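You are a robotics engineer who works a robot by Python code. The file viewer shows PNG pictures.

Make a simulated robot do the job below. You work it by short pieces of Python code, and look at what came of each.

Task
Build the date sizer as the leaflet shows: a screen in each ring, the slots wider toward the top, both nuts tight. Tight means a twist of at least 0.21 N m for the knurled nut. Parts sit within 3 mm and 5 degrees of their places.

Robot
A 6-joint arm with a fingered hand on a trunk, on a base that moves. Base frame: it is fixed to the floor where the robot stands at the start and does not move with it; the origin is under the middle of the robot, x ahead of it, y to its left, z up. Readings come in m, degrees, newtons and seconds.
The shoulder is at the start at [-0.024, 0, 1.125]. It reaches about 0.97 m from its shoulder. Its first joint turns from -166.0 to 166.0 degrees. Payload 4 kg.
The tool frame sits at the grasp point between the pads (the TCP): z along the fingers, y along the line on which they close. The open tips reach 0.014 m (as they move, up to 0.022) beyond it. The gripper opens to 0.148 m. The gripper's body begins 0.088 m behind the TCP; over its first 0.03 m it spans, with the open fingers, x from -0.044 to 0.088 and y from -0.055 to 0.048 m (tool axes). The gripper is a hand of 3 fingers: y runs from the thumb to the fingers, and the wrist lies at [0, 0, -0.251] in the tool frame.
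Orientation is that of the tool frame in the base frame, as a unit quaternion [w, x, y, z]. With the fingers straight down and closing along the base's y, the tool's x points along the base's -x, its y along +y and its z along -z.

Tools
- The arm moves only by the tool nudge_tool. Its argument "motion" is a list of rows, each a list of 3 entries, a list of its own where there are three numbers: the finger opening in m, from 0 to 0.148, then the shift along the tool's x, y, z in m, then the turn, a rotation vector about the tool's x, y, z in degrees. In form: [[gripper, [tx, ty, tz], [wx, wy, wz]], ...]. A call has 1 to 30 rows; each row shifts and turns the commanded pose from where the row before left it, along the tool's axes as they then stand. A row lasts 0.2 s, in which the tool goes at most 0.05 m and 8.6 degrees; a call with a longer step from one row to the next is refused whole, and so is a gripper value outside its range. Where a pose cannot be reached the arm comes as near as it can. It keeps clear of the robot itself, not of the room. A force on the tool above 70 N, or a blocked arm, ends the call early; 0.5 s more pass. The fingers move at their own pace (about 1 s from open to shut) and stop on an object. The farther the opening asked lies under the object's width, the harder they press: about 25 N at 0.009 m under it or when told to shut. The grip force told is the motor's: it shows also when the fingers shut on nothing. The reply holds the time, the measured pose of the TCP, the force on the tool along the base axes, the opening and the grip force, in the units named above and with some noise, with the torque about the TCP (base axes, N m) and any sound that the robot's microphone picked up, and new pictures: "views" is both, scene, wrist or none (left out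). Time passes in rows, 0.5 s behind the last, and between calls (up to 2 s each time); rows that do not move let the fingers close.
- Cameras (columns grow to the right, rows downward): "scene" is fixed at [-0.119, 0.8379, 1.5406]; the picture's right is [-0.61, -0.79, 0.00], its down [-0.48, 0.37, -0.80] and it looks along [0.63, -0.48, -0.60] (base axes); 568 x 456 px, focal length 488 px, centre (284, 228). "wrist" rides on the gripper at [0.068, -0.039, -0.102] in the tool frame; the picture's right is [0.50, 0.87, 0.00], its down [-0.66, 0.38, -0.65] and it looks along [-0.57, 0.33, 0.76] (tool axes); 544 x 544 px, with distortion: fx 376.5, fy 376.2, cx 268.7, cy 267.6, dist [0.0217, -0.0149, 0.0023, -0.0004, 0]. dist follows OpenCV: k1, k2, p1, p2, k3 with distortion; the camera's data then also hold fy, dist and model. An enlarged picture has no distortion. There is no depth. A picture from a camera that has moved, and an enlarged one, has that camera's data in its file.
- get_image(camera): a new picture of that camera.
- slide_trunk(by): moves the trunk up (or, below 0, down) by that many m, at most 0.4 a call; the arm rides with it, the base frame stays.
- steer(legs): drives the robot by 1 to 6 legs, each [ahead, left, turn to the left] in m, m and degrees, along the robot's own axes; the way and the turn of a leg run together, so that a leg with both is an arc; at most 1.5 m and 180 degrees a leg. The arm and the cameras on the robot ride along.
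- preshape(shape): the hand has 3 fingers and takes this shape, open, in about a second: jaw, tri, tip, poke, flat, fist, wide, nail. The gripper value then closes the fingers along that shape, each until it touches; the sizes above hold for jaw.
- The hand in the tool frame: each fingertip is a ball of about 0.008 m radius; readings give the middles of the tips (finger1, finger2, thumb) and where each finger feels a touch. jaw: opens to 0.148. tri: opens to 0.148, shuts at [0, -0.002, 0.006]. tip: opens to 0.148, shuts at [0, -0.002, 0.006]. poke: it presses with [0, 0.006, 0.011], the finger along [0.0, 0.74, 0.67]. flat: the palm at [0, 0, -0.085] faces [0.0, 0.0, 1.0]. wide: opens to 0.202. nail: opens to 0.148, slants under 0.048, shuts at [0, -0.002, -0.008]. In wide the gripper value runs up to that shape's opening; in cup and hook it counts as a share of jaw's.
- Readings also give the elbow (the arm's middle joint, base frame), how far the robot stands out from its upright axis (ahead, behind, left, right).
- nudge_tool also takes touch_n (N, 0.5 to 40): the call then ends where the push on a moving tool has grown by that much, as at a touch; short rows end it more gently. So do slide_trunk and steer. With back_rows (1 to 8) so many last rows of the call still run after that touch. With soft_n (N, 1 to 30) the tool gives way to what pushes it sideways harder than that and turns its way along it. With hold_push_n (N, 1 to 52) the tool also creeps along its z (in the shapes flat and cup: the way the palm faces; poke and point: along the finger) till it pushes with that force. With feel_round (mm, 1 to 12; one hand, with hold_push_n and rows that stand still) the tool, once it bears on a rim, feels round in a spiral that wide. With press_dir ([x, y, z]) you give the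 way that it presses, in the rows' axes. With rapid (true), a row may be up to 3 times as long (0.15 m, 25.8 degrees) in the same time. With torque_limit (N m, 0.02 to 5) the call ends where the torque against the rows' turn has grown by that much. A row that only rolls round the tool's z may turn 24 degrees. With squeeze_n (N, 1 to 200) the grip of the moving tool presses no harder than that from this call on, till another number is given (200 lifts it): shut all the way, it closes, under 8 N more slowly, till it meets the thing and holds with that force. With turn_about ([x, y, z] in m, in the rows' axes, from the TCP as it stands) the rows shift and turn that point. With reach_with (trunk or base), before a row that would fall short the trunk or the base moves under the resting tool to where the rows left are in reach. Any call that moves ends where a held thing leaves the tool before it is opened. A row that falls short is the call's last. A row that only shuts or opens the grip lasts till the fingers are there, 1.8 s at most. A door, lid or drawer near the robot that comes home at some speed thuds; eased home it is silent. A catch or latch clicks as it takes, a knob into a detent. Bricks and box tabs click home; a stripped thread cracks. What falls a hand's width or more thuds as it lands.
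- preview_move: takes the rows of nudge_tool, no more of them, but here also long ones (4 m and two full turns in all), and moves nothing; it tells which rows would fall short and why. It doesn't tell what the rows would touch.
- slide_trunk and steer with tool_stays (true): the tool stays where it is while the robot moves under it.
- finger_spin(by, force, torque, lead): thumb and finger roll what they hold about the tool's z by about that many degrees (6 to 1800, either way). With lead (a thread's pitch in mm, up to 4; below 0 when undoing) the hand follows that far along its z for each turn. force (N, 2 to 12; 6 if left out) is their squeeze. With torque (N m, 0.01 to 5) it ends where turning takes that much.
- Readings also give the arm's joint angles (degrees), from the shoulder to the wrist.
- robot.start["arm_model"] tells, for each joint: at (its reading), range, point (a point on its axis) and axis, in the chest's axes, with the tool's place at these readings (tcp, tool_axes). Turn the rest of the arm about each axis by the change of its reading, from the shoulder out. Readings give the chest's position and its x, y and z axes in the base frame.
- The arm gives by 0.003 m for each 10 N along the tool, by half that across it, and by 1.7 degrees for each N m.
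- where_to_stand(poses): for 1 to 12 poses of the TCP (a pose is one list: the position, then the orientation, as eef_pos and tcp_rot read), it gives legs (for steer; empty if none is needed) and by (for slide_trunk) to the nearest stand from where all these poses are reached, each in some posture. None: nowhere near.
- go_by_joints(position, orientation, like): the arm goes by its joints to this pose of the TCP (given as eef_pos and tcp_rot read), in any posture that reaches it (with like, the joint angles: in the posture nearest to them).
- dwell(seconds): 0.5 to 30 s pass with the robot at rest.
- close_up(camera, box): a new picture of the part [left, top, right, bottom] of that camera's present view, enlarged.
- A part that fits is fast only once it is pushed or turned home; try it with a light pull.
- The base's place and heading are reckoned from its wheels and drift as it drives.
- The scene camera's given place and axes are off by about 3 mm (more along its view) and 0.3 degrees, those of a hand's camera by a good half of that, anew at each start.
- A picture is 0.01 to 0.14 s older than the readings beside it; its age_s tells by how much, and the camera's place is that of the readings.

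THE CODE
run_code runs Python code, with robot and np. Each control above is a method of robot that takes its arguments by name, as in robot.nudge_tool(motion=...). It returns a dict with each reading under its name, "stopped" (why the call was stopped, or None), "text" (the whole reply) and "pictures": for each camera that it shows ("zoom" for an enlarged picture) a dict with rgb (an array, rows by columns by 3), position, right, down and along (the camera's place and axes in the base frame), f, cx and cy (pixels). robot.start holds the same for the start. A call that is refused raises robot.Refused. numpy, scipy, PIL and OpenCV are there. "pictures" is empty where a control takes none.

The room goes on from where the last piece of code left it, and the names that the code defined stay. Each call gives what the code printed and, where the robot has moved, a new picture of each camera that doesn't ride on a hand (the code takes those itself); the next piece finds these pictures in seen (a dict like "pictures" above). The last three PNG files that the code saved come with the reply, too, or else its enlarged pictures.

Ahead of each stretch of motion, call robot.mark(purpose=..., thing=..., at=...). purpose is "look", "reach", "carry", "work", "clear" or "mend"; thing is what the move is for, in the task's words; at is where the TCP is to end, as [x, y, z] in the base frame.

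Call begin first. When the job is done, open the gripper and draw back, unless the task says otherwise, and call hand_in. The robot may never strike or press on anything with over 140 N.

Request:
begin()

```text
The code runs in /workdir/runs/start0.
time: 0.0
eef_pos: [0.3348, -0.0833, 1.1248]
tcp_rot: [0.001, 0.0, 1.0, 0.001]
contact_force: [0.5, 0.0, -0.6]
moment: [-0.01, -0.01, -0.03]
finger_gap: 0.1479
grasp_force: 0.0
shape: jaw
fingertips: [[0.0707, 0.0417, 0.0062], [-0.0707, 0.0406, 0.0056], [0.0002, -0.0819, 0.0062]]
joint angles: [14.4, -6.4, 0.0, 116.1, 2.1, 63.0, -105.2]
elbow: [0.0211, 0.0025, 1.499]
trunk travel left (down, up): [-0.275, 0.042]
robot x, y, heading: [0.0041, 0.0002, -0.2]
stands out: [0.418, 0.278, 0.339, 0.26]
chest position: [-0.0546, -0.0002, 1.1291]
chest axes: [[0.9912, 0.0, -0.1322], [0.0, 1.0, 0.0], [0.1322, 0.0, 0.9912]]
at 0 s; pictures: scene
```

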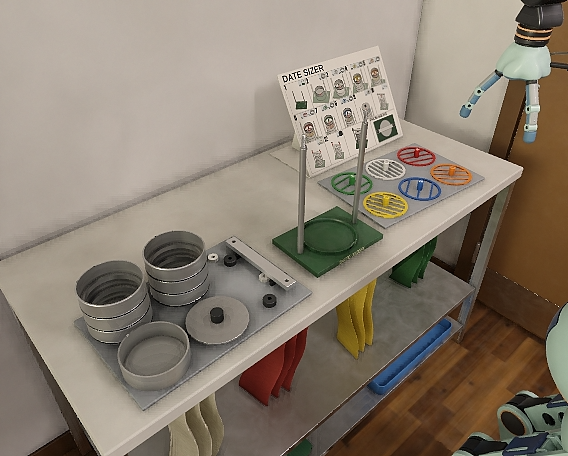

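```python
from PIL import Image
print(robot.start.keys())
print(robot.start['arm_model'])
print(robot.start['text'])
def save(p,name):
    Image.fromarray(np.asarray(p['rgb']).astype(np.uint8)).save(name)
r=robot.close_up(camera='scene',box=[270,40,410,180]); z=r['pictures']['zoom']; print({k:v for k,v in z.items() if k!='rgb'}, z['rgb'].shape); save(z,'a.png')
r=robot.close_up(camera='scene',box=[180,220,320,360]); save(r['pictures']['zoom'],'b.png')
r=robot.close_up(camera='scene',box=[310,110,490,250]); save(r['pictures']['zoom'],'c.png')
```

```text
dict_keys(['stopped', 'text', 'time', 'eef_pos', 'tcp_rot', 'contact_force', 'moment', 'finger_gap', 'grasp_force', 'shape', 'fingertips', 'joint angles', 'elbow', 'trunk travel left (down, up)', 'robot x, y, heading', 'stands out', 'chest position', 'chest axes', 'pictures', 'arm_model'])
{'at': [14.38, -6.43, 0.0, 116.12, 2.11, 62.95, -105.22], 'range': [[-164.0, 164.0], [-84.0, 118.0], [0.0, 0.0], [2.0, 147.0], [-164.0, 164.0], [-115.0, 115.0], [-172.0, 172.0]], 'point': [[0.03, 0.0, -0.1675], [0.03, 0.0, 0.0], [0.0178, 0.0031, 0.1116], [0.026, 0.001, 0.3763], [0.1393, -0.028, 0.3748], [0.3536, -0.083, 0.2956], [0.3629, -0.083, 0.2263]], 'axis': [[0.0, 0.0, -1.0], [0.2484, 0.9687, 0.0], [0.0, 0.0, 0.0], [0.2484, 0.9687, 0.0], [0.912, -0.2338, -0.3369], [0.2602, 0.9649, 0.0346], [0.1324, -0.0001, -0.9912]], 'slides': [False, False, False, False, False, False, False], 'tcp': [0.3868, -0.083, 0.0472], 'tool_axes': [[-0.9912, 0.0, -0.1324], [0.0, 1.0, -0.0001], [0.1324, -0.0001, -0.9912]]}
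time: 0.0
eef_pos: [0.3348, -0.0833, 1.1248]
tcp_rot: [0.001, 0.0, 1.0, 0.001]
contact_force: [0.5, 0.0, -0.6]
moment: [-0.01, -0.01, -0.03]
finger_gap: 0.1479
grasp_force: 0.0
shape: jaw
fingertips: [[0.0707, 0.0417, 0.0062], [-0.0707, 0.0406, 0.0056], [0.0002, -0.0819, 0.0062]]
joint angles: [14.4, -6.4, 0.0, 116.1, 2.1, 63.0, -105.2]
elbow: [0.0211, 0.0025, 1.499]
trunk travel left (down, up): [-0.275, 0.042]
robot x, y, heading: [0.0041, 0.0002, -0.2]
stands out: [0.418, 0.278, 0.339, 0.26]
chest position: [-0.0546, -0.0002, 1.1291]
chest axes: [[0.9912, 0.0, -0.1322], [0.0, 1.0, 0.0], [0.1322, 0.0, 0.9912]]
{'position': array([-0.119 ,  0.8379,  1.5406]), 'right': array([-0.6077, -0.7942,  0.    ]), 'down': array([-0.4787,  0.3663, -0.7979]), 'along': array([ 0.6337, -0.4849, -0.6028]), 'f': 1589.3, 'cx': 101.6, 'cy': 612.3, 'age_s': 0.104} (456, 568, 3)
at 0 s; pictures: a.png, b.png, c.png
```

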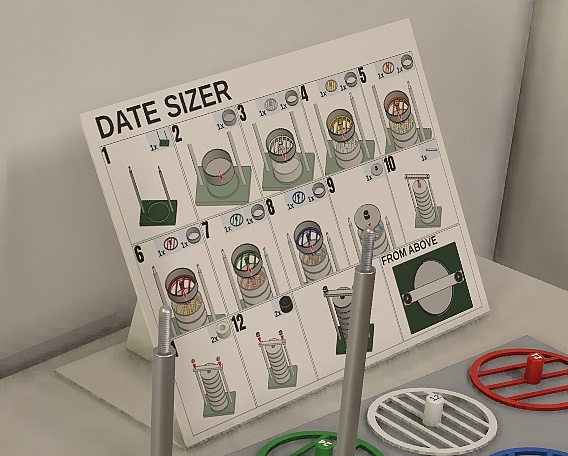

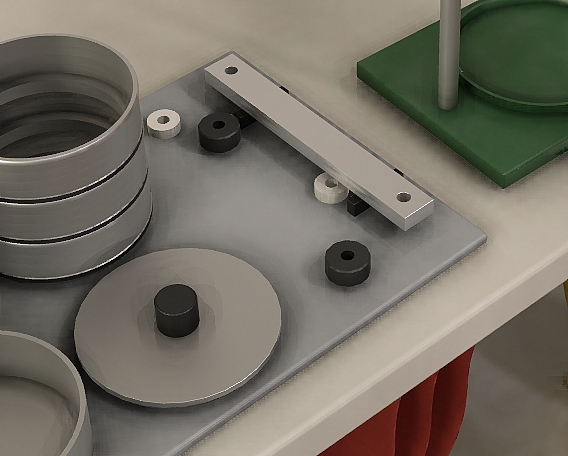

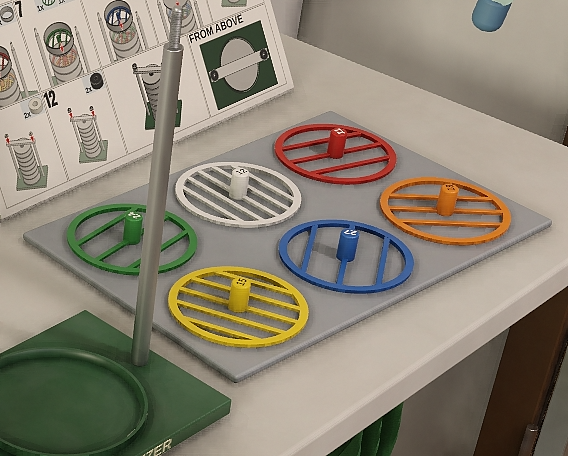

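```python
def zoom(box,cam='scene',name=None,scale=None):
    z=robot.close_up(camera=cam,box=[int(b) for b in box])['pictures']['zoom']
    if name:
        im=Image.fromarray(np.asarray(z['rgb']).astype(np.uint8))
        if scale: im=im.resize((int(im.width*scale),int(im.height*scale)),Image.LANCZOS)
        im.save(name)
    return z
zoom([280,62,350,118],name='a.png',scale=2)
zoom([330,50,400,106],name='b.png',scale=2)
zoom([290,98,360,154],name='c.png',scale=2)
```

```text
at 0 s; pictures: a.png, b.png, c.png
```

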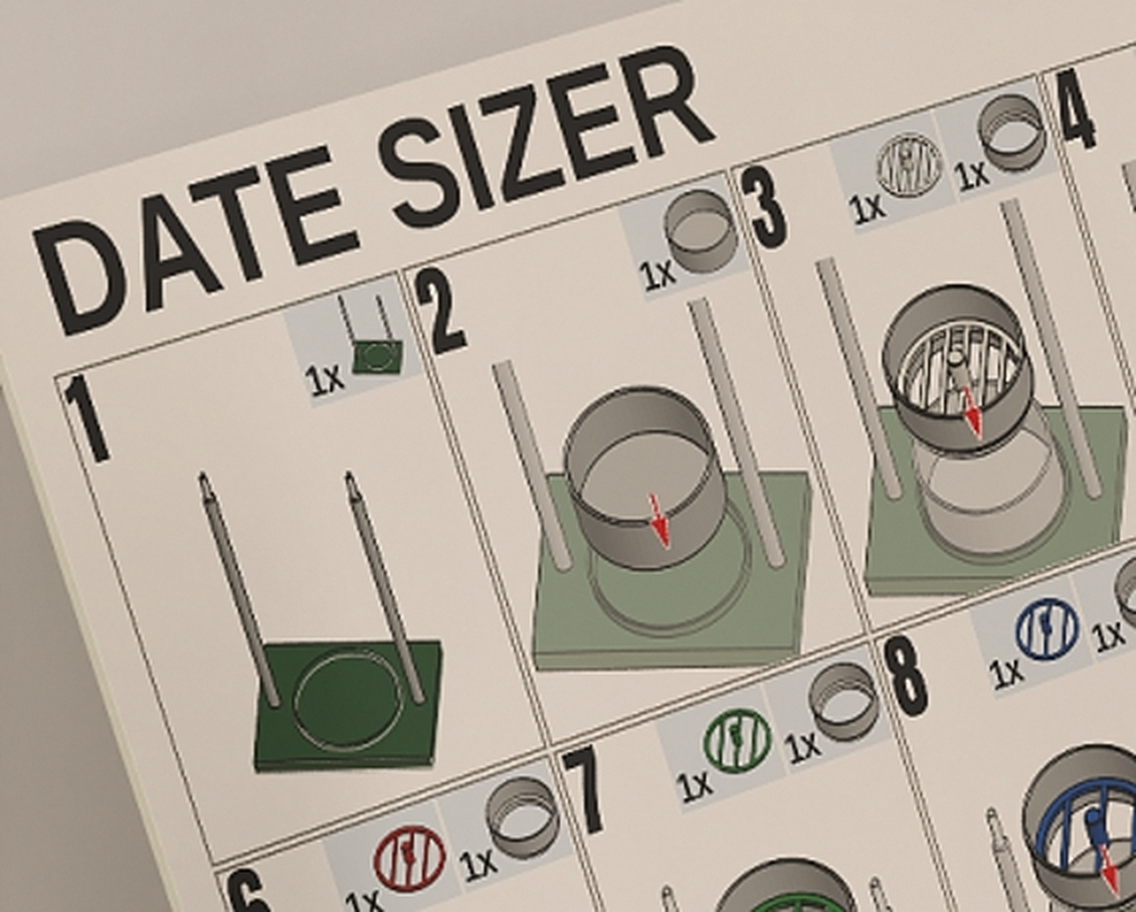

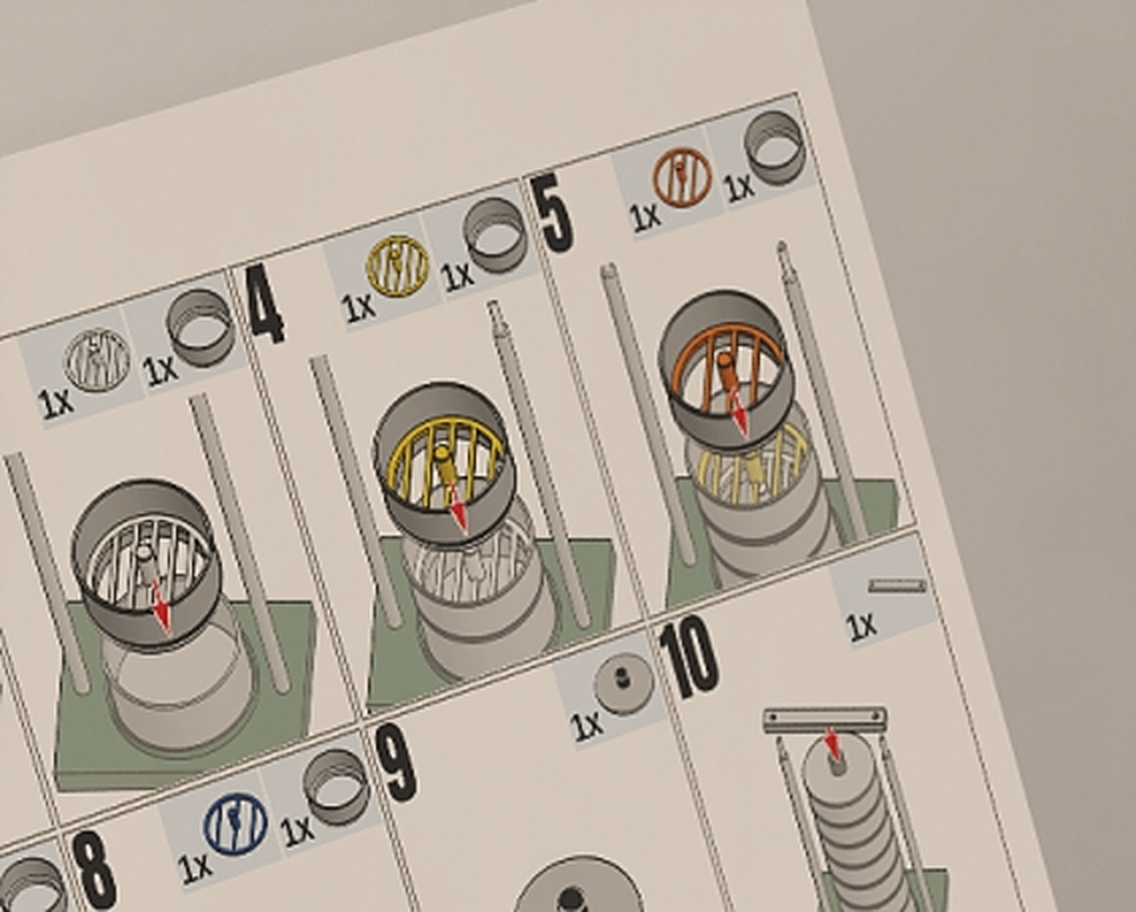

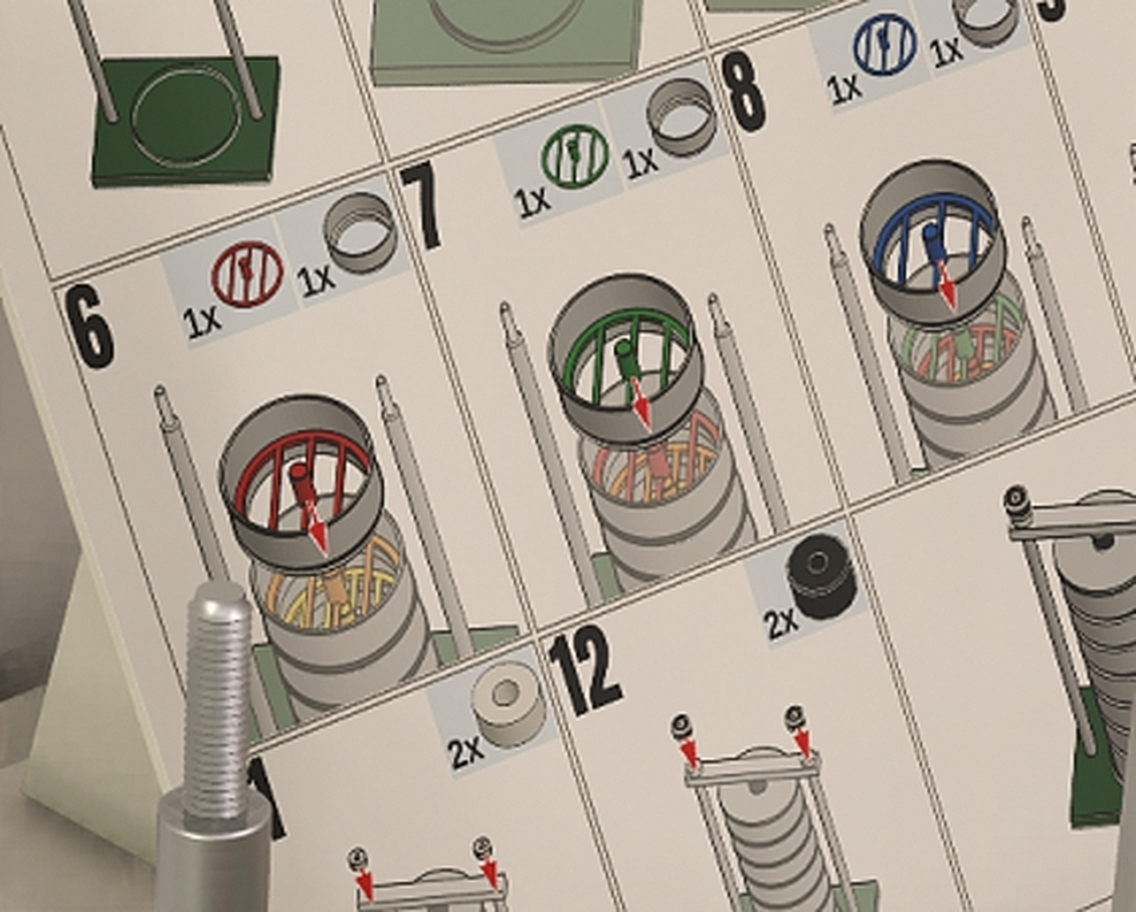

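```python
zoom([300,125,370,181],name='a.png',scale=2)
zoom([340,85,410,151],name='b.png',scale=2)
zoom([60,220,270,410],name='c.png',scale=2)
```

```text
at 0 s; pictures: a.png, b.png, c.png
```

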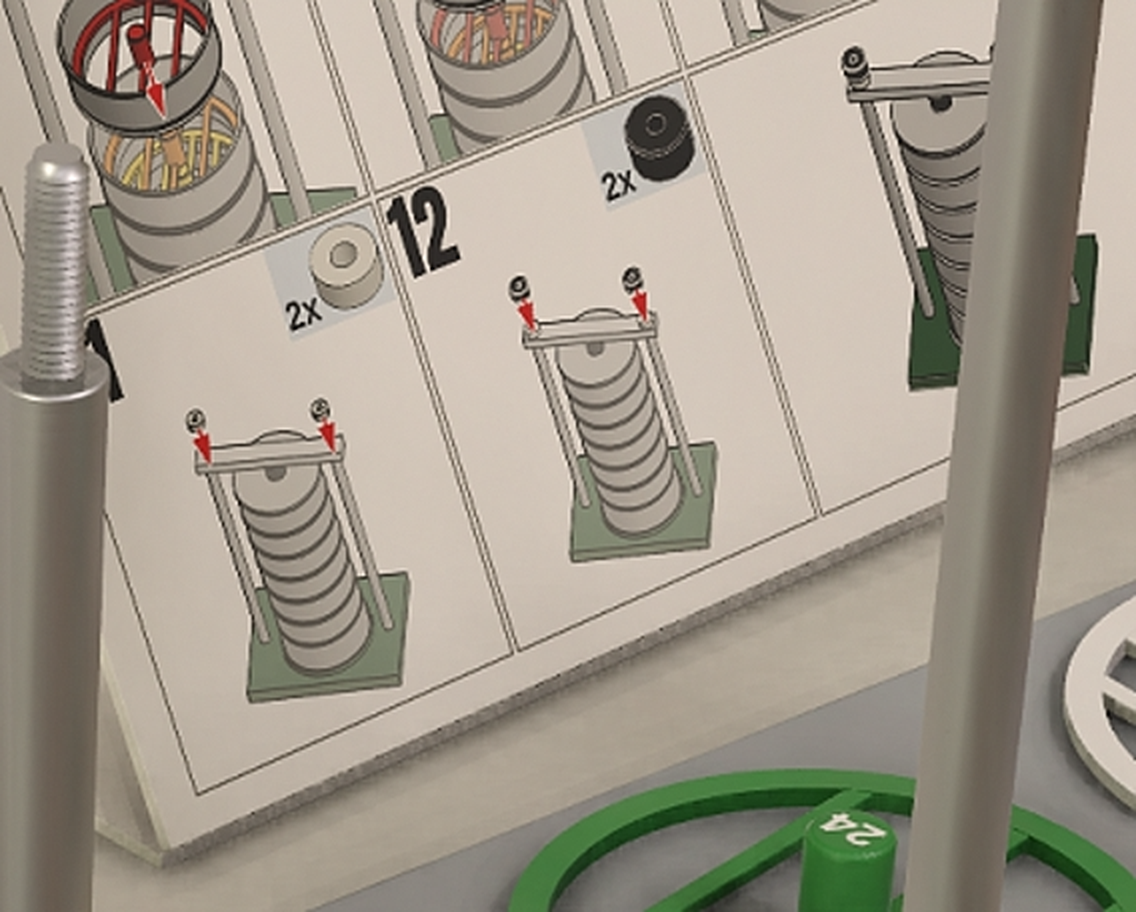

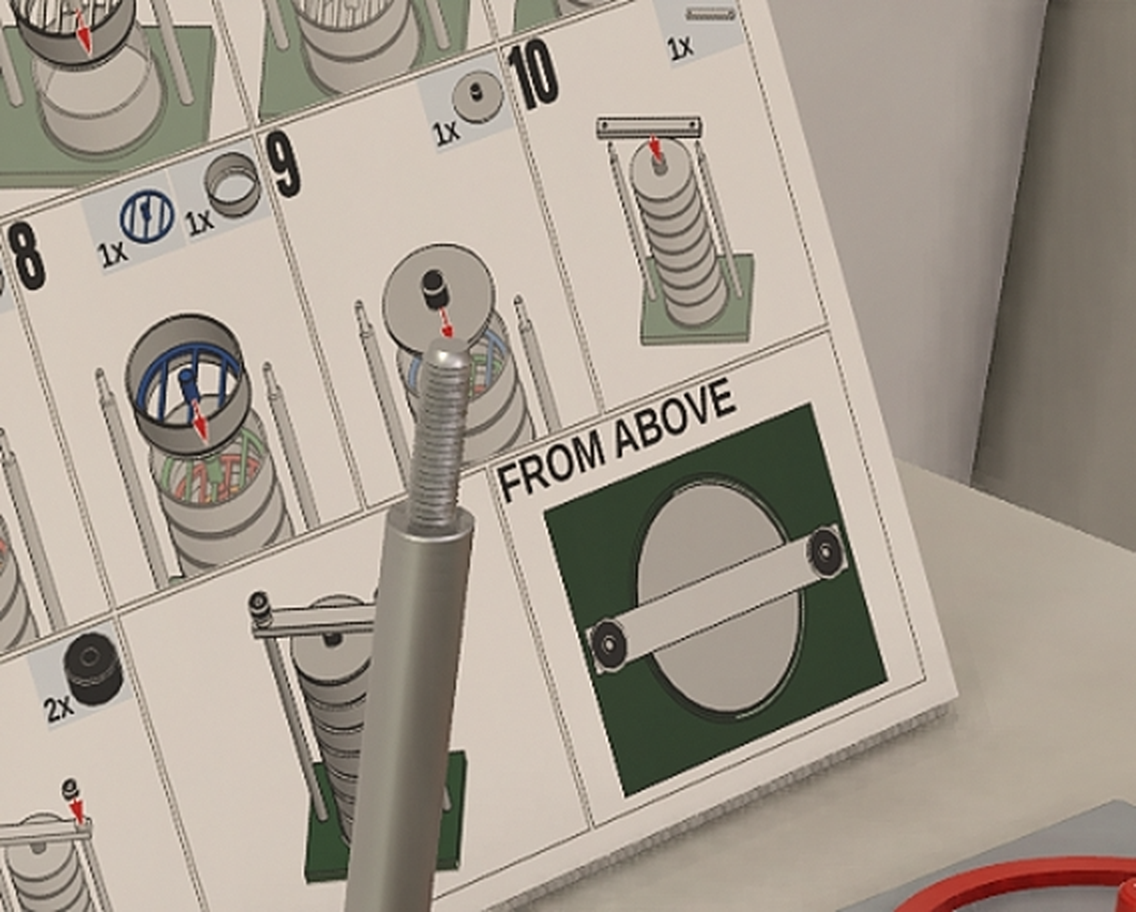

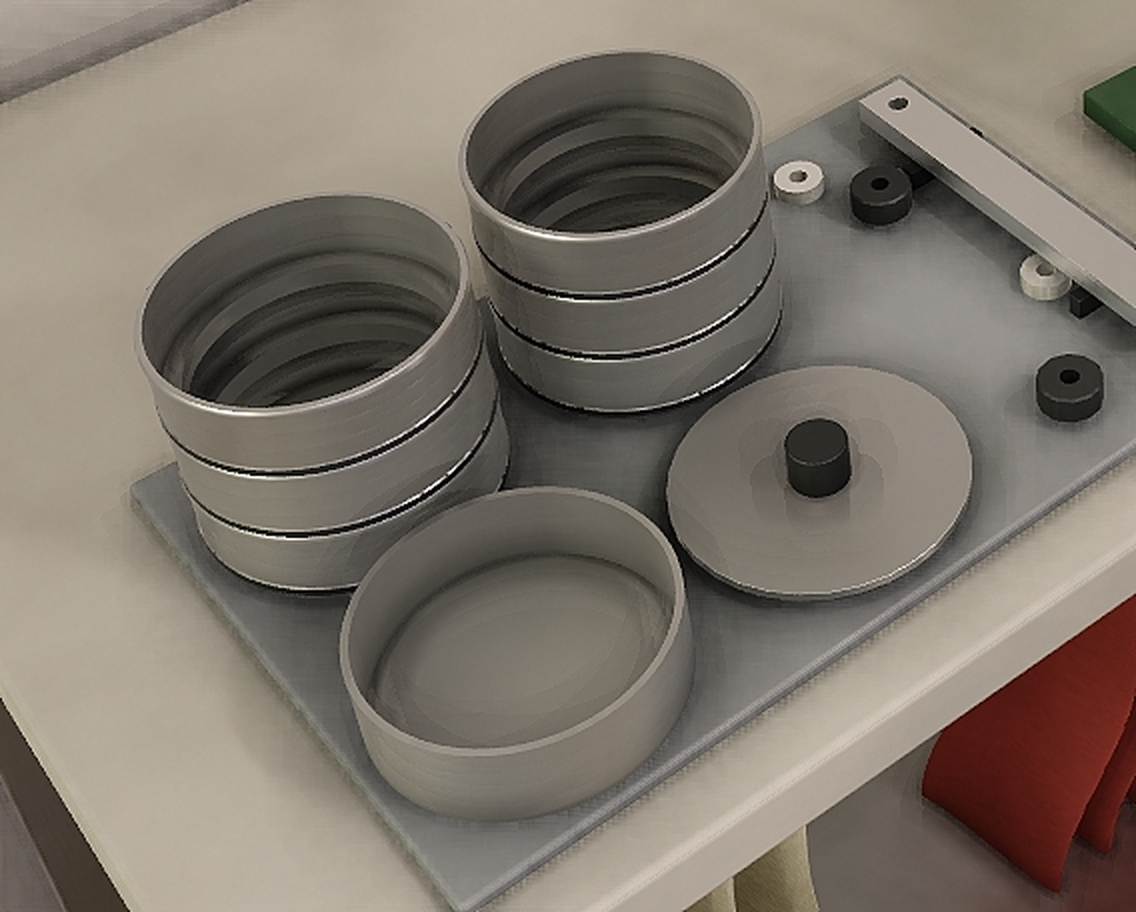

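```python
r=robot.get_image(camera='wrist'); w0=r['pictures']['wrist']; print({k:v for k,v in w0.items() if k!='rgb'}); 
Image.fromarray(w0['rgb']).resize((1088,1088),Image.LANCZOS).save('a.png')
zoom([260,190,390,290],name='b.png',scale=2)
zoom([320,135,480,230],name='c.png',scale=2)
```

```text
{'position': array([ 0.269 , -0.1236,  1.2257]), 'right': array([-0.5   ,  0.866 ,  0.0011]), 'down': array([0.656 , 0.3779, 0.6533]), 'along': array([ 0.5654,  0.3273, -0.7572]), 'f': 376.5, 'cx': 268.7, 'cy': 267.6, 'fy': 376.2, 'dist': array([ 0.0217, -0.0149,  0.0023, -0.0004,  0.    ]), 'model': 'radial', 'age_s': 0.085}
at 0 s; pictures: a.png, b.png, c.png
```

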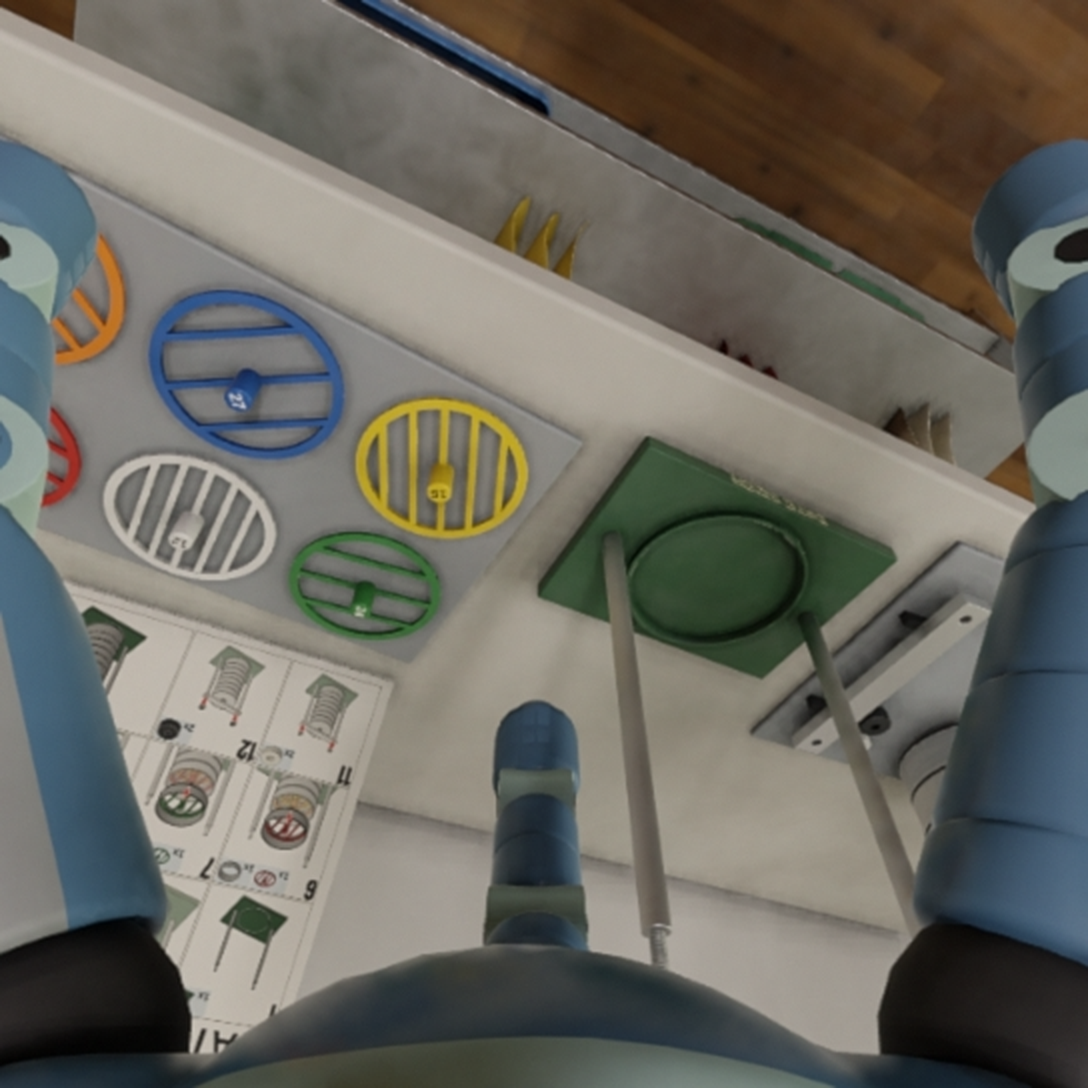

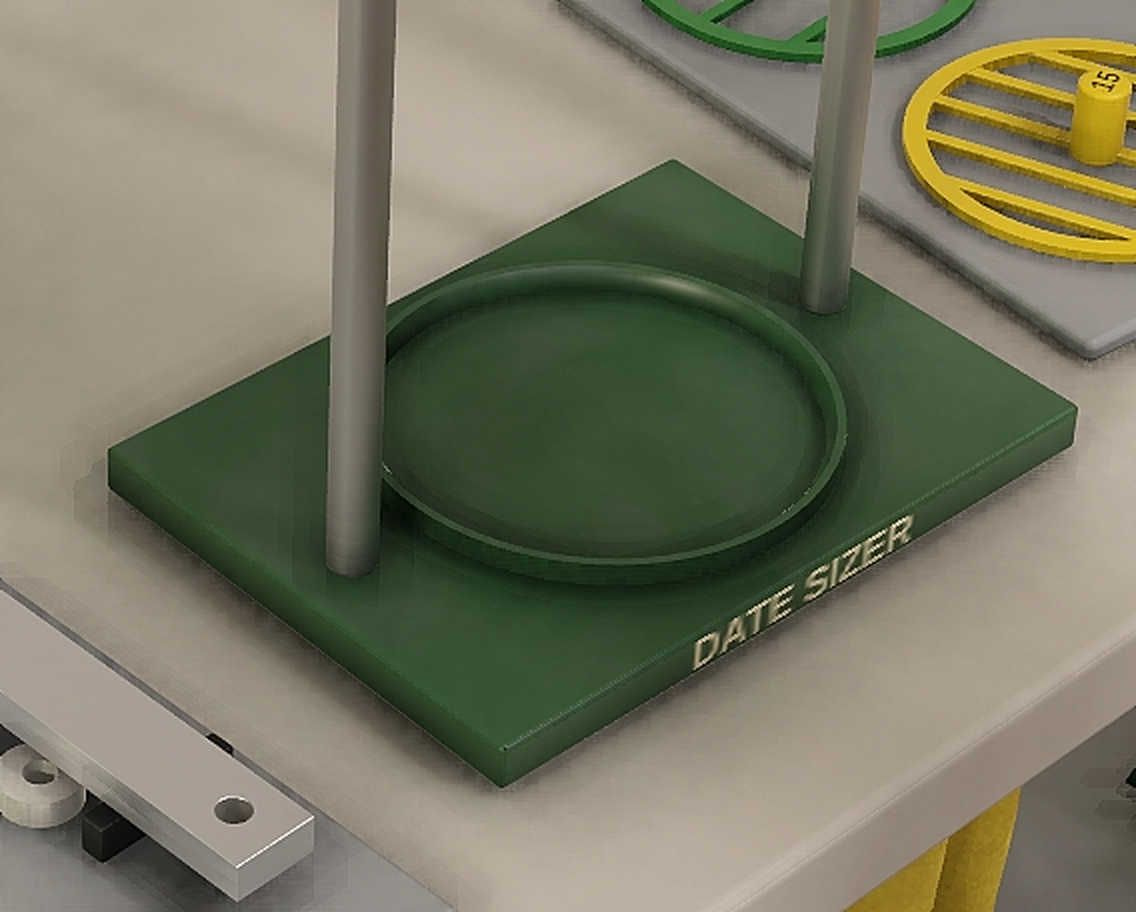

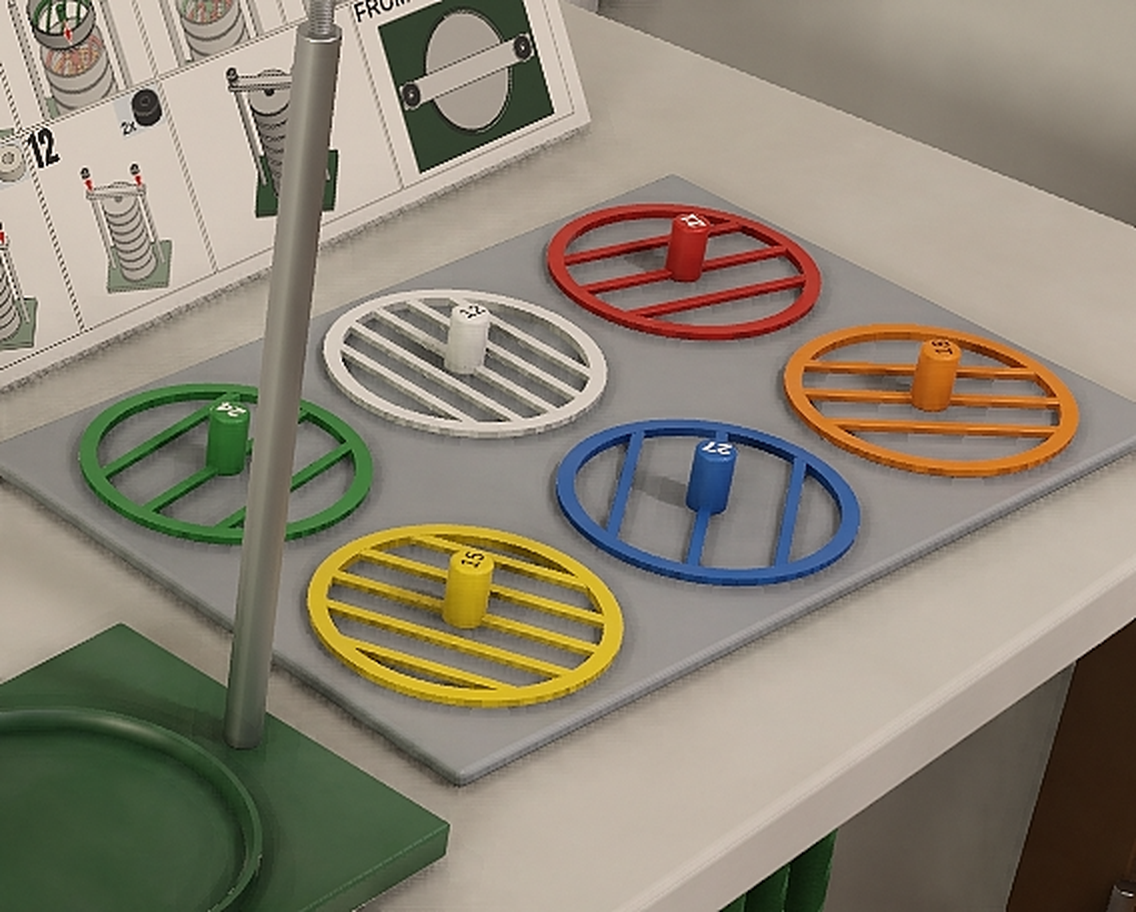

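```python
import cv2
from scipy.spatial.transform import Rotation as Rot
from scipy.optimize import least_squares
from scipy import ndimage as ndi
def camR(p): return np.array([p['right'],p['down'],p['along']],float)
def ray(p,u,v):
    if 'dist' in p and p.get('dist') is not None:
        K=np.array([[p['f'],0,p['cx']],[0,p.get('fy',p['f']),p['cy']],[0,0,1]])
        x,y=cv2.undistortPoints(np.array([[[u,v]]],float),K,np.array(p['dist']))[0,0]
    else:
        x=(u-p['cx'])/p['f']; y=(v-p['cy'])/p.get('fy',p['f'])
    d=camR(p).T@np.array([x,y,1.]); return np.array(p['position'],float),d/np.linalg.norm(d)
def proj(p,P):
    P=np.atleast_2d(np.array(P,float)); c=(P-p['position'])@camR(p).T
    x=c[:,0]/c[:,2]; y=c[:,1]/c[:,2]
    if 'dist' in p and p.get('dist') is not None:
        k1,k2,p1,p2,k3=p['dist']; r2=x*x+y*y; s=1+k1*r2+k2*r2*r2+k3*r2**3
        x,y=x*s+2*p1*x*y+p2*(r2+2*x*x), y*s+p1*(r2+2*y*y)+2*p2*x*y
    return np.stack([p['f']*x+p['cx'],p.get('fy',p['f'])*y+p['cy']],1)
def onz(p,u,v,z):
    o,d=ray(p,u,v); return o+d*(z-o[2])/d[2]
def tri(rays):
    A=np.zeros((3,3));b=np.zeros(3)
    for o,d in rays:
        M=np.eye(3)-np.outer(d,d);A+=M;b+=M@o
    X=np.linalg.solve(A,b)
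    return X,[round(float(np.linalg.norm(np.cross(X-o,d)))*1000,1) for o,d in rays]
np.set_printoptions(precision=4,suppress=True,linewidth=150)
zb=zoom([260,190,390,290]); zs=zoom([320,135,480,230])
h=lambda u:(u+0.5)/2-0.5
for n,pz,a,b in [('c_near_right',zb,(1077,406),(648,437)),('c_far_right',zb,(673,159),(539,590)),('c_near_left',zb,(503,750),(896,560)),('c_far_left',zb,(108,451),(761,678)),
   ('blue',zs,(716,449),(236,400)),('yellow',zs,(472,560),(440,494)),('white',zs,(471,311),(179,541)),('green',zs,(231,408),(361,611)),('tray',zs,(461,775),(582,441)),('barhole',zb,(233,809),(965,619))]:
    print(n,*tri([ray(pz,h(a[0]),h(a[1])),ray(w0,h(b[0]),h(b[1]))]))
wz=zoom([250,200,470,420],'wrist',name='a.png',scale=2)
wz2=zoom([300,380,480,544],'wrist',name='b.png',scale=2)
zt=zoom([285,95,385,165],name='c.png',scale=2)
print({k:v for k,v in wz.items() if k!='rgb'})
```

```text
c_near_right [0.4738 0.077  0.8121] [5.0, 5.0]
c_far_right [0.6316 0.0856 0.8122] [4.8, 4.8]
c_near_left [0.4659 0.2965 0.8143] [1.5, 1.5]
c_far_left [0.6237 0.3036 0.8134] [2.1, 2.1]
blue [ 0.5648 -0.1627  0.8296] [2.5, 2.5]
yellow [ 0.5666 -0.0268  0.8318] [2.2, 2.2]
white [ 0.6972 -0.1663  0.8296] [2.8, 2.8]
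green [ 0.6988 -0.0308  0.8317] [2.8, 2.8]
tray [0.5002 0.0436 0.8037] [2.9, 2.9]
barhole [0.4765 0.3738 0.8296] [2.0, 2.0]
{'position': array([ 0.269 , -0.1236,  1.2257]), 'right': array([-0.5   ,  0.866 ,  0.0011]), 'down': array([0.656 , 0.3779, 0.6533]), 'along': array([ 0.5654,  0.3273, -0.7572]), 'f': 933.9, 'cx': 46.5, 'cy': 167.8, 'age_s': 0.085}
at 0 s; pictures: a.png, b.png, c.png
```

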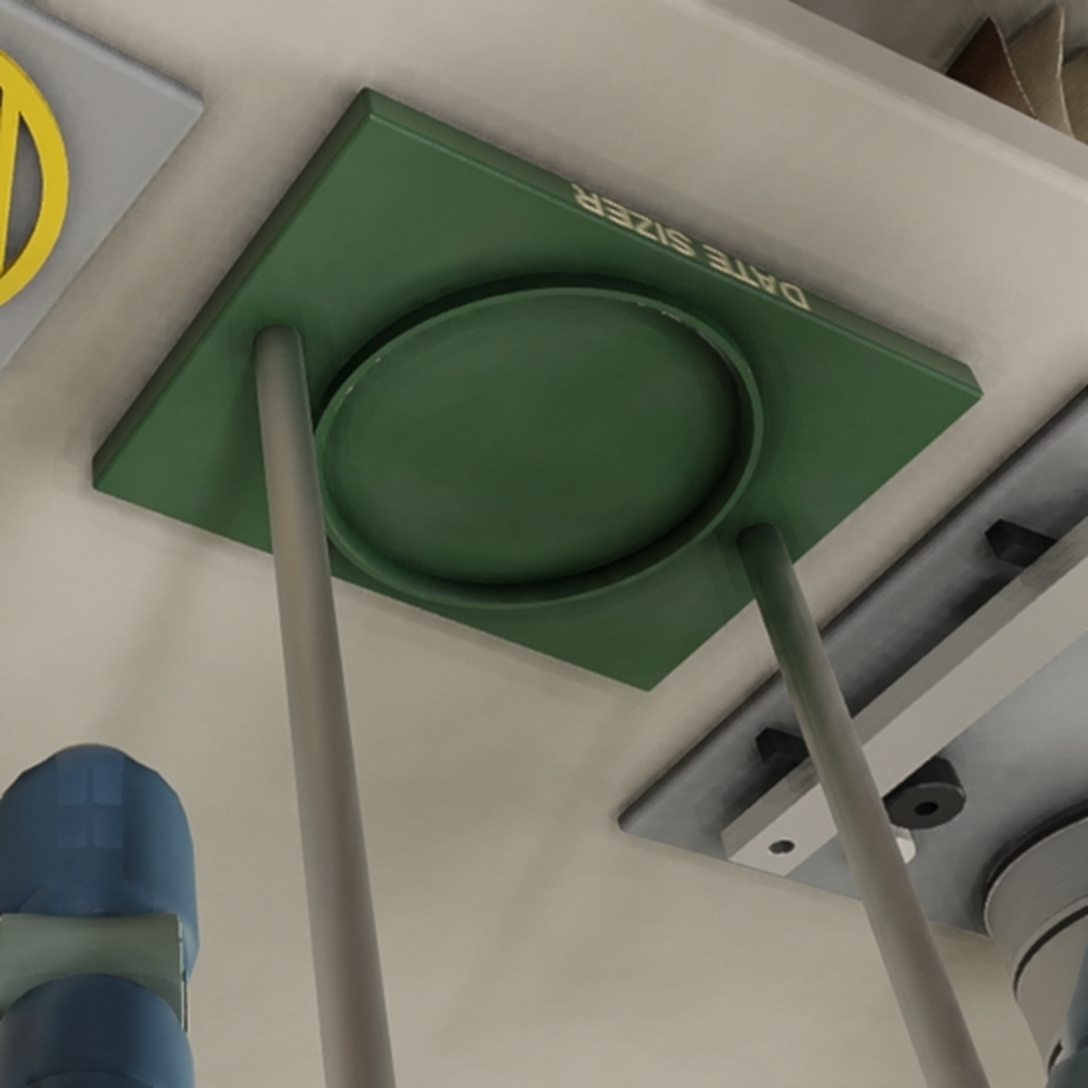

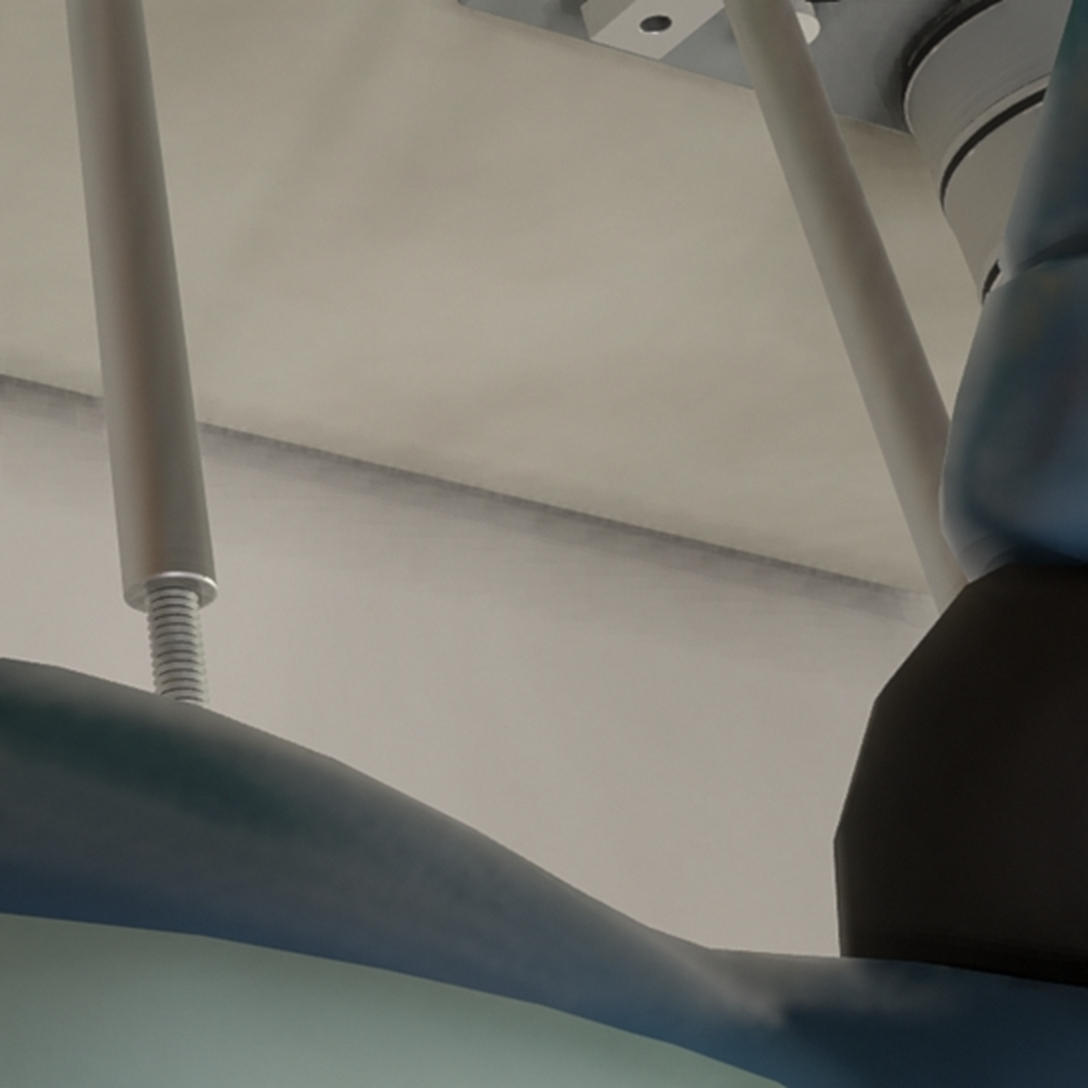

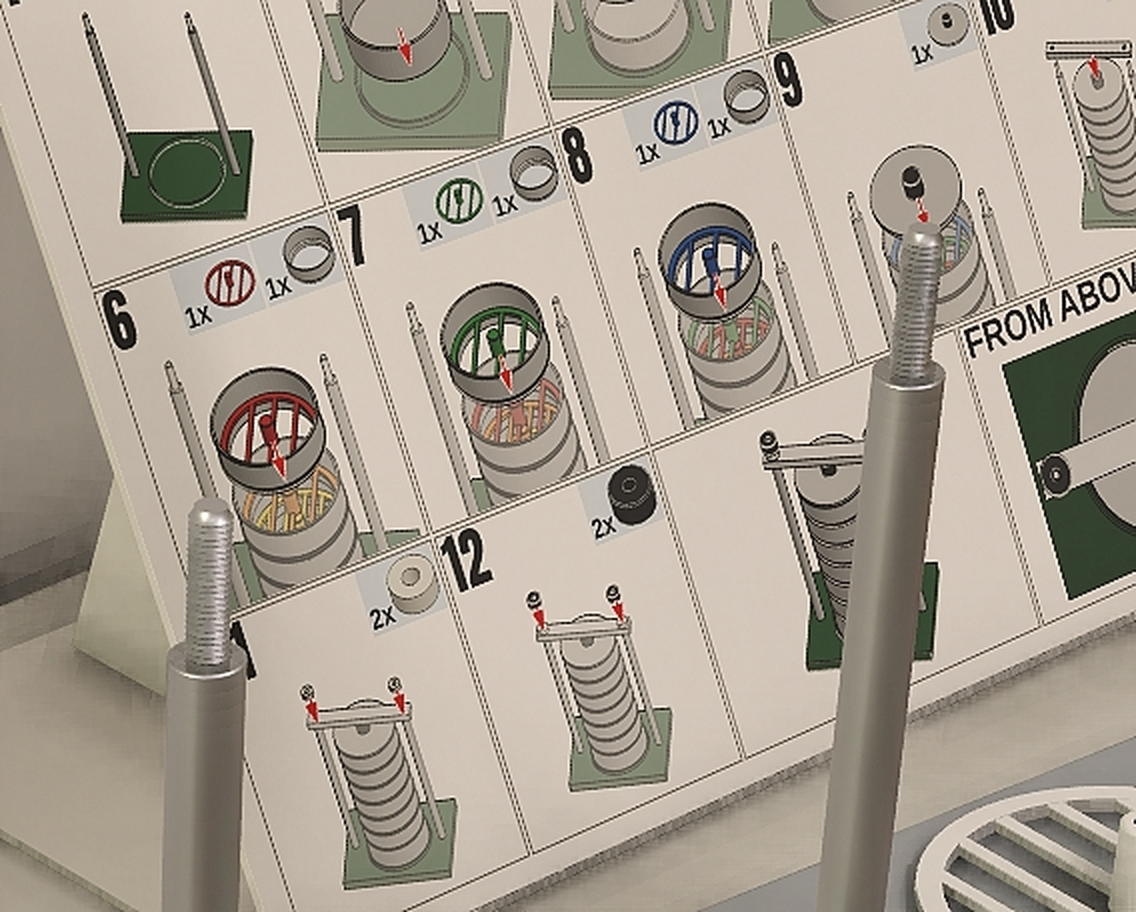

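```python
from PIL import ImageDraw
def fitcirc(P):
    P=np.array(P)[:,:2]; A=np.c_[2*P,np.ones(len(P))]; s=np.linalg.lstsq(A,(P**2).sum(1),rcond=None)[0]
    c=s[:2]; r=np.sqrt(s[2]+c@c); return c,r,np.std(np.linalg.norm(P-c,axis=1))
zr=zoom([60,220,270,410])
def pts_on(p,uv,z,sc=2): return [onz(p,(u+.5)/sc-.5,(v+.5)/sc-.5,z) for u,v in uv]
for z in (0.84,0.85,0.86):
    print('pan',z,fitcirc(pts_on(zr,[(340,650),(550,486),(687,600),(490,756),(400,725),(640,510),(420,530),(620,710)],z)))
for z in (0.89,0.90,0.91,0.92):
    print('ringA',z,fitcirc(pts_on(zr,[(135,335),(345,193),(471,285),(262,415),(190,400),(210,235),(430,220),(400,372)],z)))
    print('ringB',z,fitcirc(pts_on(zr,[(458,160),(640,49),(764,130),(590,241),(500,215),(520,82),(730,80),(700,208)],z)))
for z in (0.81,0.815):
    print('lid',z,fitcirc(pts_on(zr,[(667,490),(845,365),(973,468),(795,594),(700,560),(730,400),(930,392),(920,555)],z)))
print('rod feet',pts_on(zb,[(352,562),(825,302)],0.812))
print('socket',fitcirc(pts_on(zb,[(600,260),(847,425),(620,566),(440,525),(780,310),(790,515),(420,305)],0.82)))
for n,f,uv in (('L',(352,562),[(210,508),(207,657)]),('R',(825,302),[(922,233),(908,378)])):
    F=pts_on(zb,[f],0.812)[0]
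    for u,v in uv:
        print(n,tri([ray(zt,h(u),h(v)),(F,np.array([0,0,1.]))]))
zoom([110,310,200,400],name='a.png',scale=2)
zoom([135,225,215,315],name='b.png',scale=2)
zoom([200,230,300,315],name='c.png',scale=2)
```

```text
pan 0.84 (array([0.4756, 0.6758]), np.float64(0.06257471553709189), np.float64(0.0013958852980424058))
pan 0.85 (array([0.4671, 0.6781]), np.float64(0.06168155659422406), np.float64(0.0013759611573338462))
pan 0.86 (array([0.4586, 0.6804]), np.float64(0.06078839765135739), np.float64(0.0013560370166252745))
ringA 0.89 (array([0.6311, 0.6862]), np.float64(0.0637101542839211), np.float64(0.0012114027923467194))
ringB 0.89 (array([0.6466, 0.5416]), np.float64(0.06426235090127594), np.float64(0.0013904308936938112))
ringA 0.9 (array([0.6196, 0.6885]), np.float64(0.06273090198937245), np.float64(0.0011927830137985266))
ringB 0.9 (array([0.6349, 0.5462]), np.float64(0.06327461110875529), np.float64(0.0013690593767295629))
ringA 0.91 (array([0.6081, 0.6908]), np.float64(0.06175164969481453), np.float64(0.0011741632352503194))
ringB 0.91 (array([0.6231, 0.5507]), np.float64(0.062286871316241374), np.float64(0.0013476878597653145))
ringA 0.92 (array([0.5965, 0.6932]), np.float64(0.06077239740025054), np.float64(0.0011555434567020826))
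ringB 0.92 (array([0.6113, 0.5553]), np.float64(0.06129913152372454), np.float64(0.001326316342801038))
lid 0.81 (array([0.4912, 0.5374]), np.float64(0.06271141012219053), np.float64(0.000809520872081473))
lid 0.815 (array([0.4871, 0.5395]), np.float64(0.06228223266446939), np.float64(0.0008039807620891243))
rod feet [array([0.5503, 0.2783, 0.812 ]), array([0.5582, 0.0968, 0.812 ])]
socket (array([0.5537, 0.1878]), np.float64(0.06839849848440345), np.float64(0.0011562469647499682))
L (array([0.5502, 0.2782, 1.1112]), [0.2, 0.2])
L (array([0.5501, 0.2781, 1.0826]), [0.2, 0.2])
R (array([0.5585, 0.097 , 1.1106]), [0.3, 0.3])
R (array([0.5584, 0.0969, 1.0811]), [0.2, 0.2])
at 0 s; pictures: a.png, b.png, c.png
```

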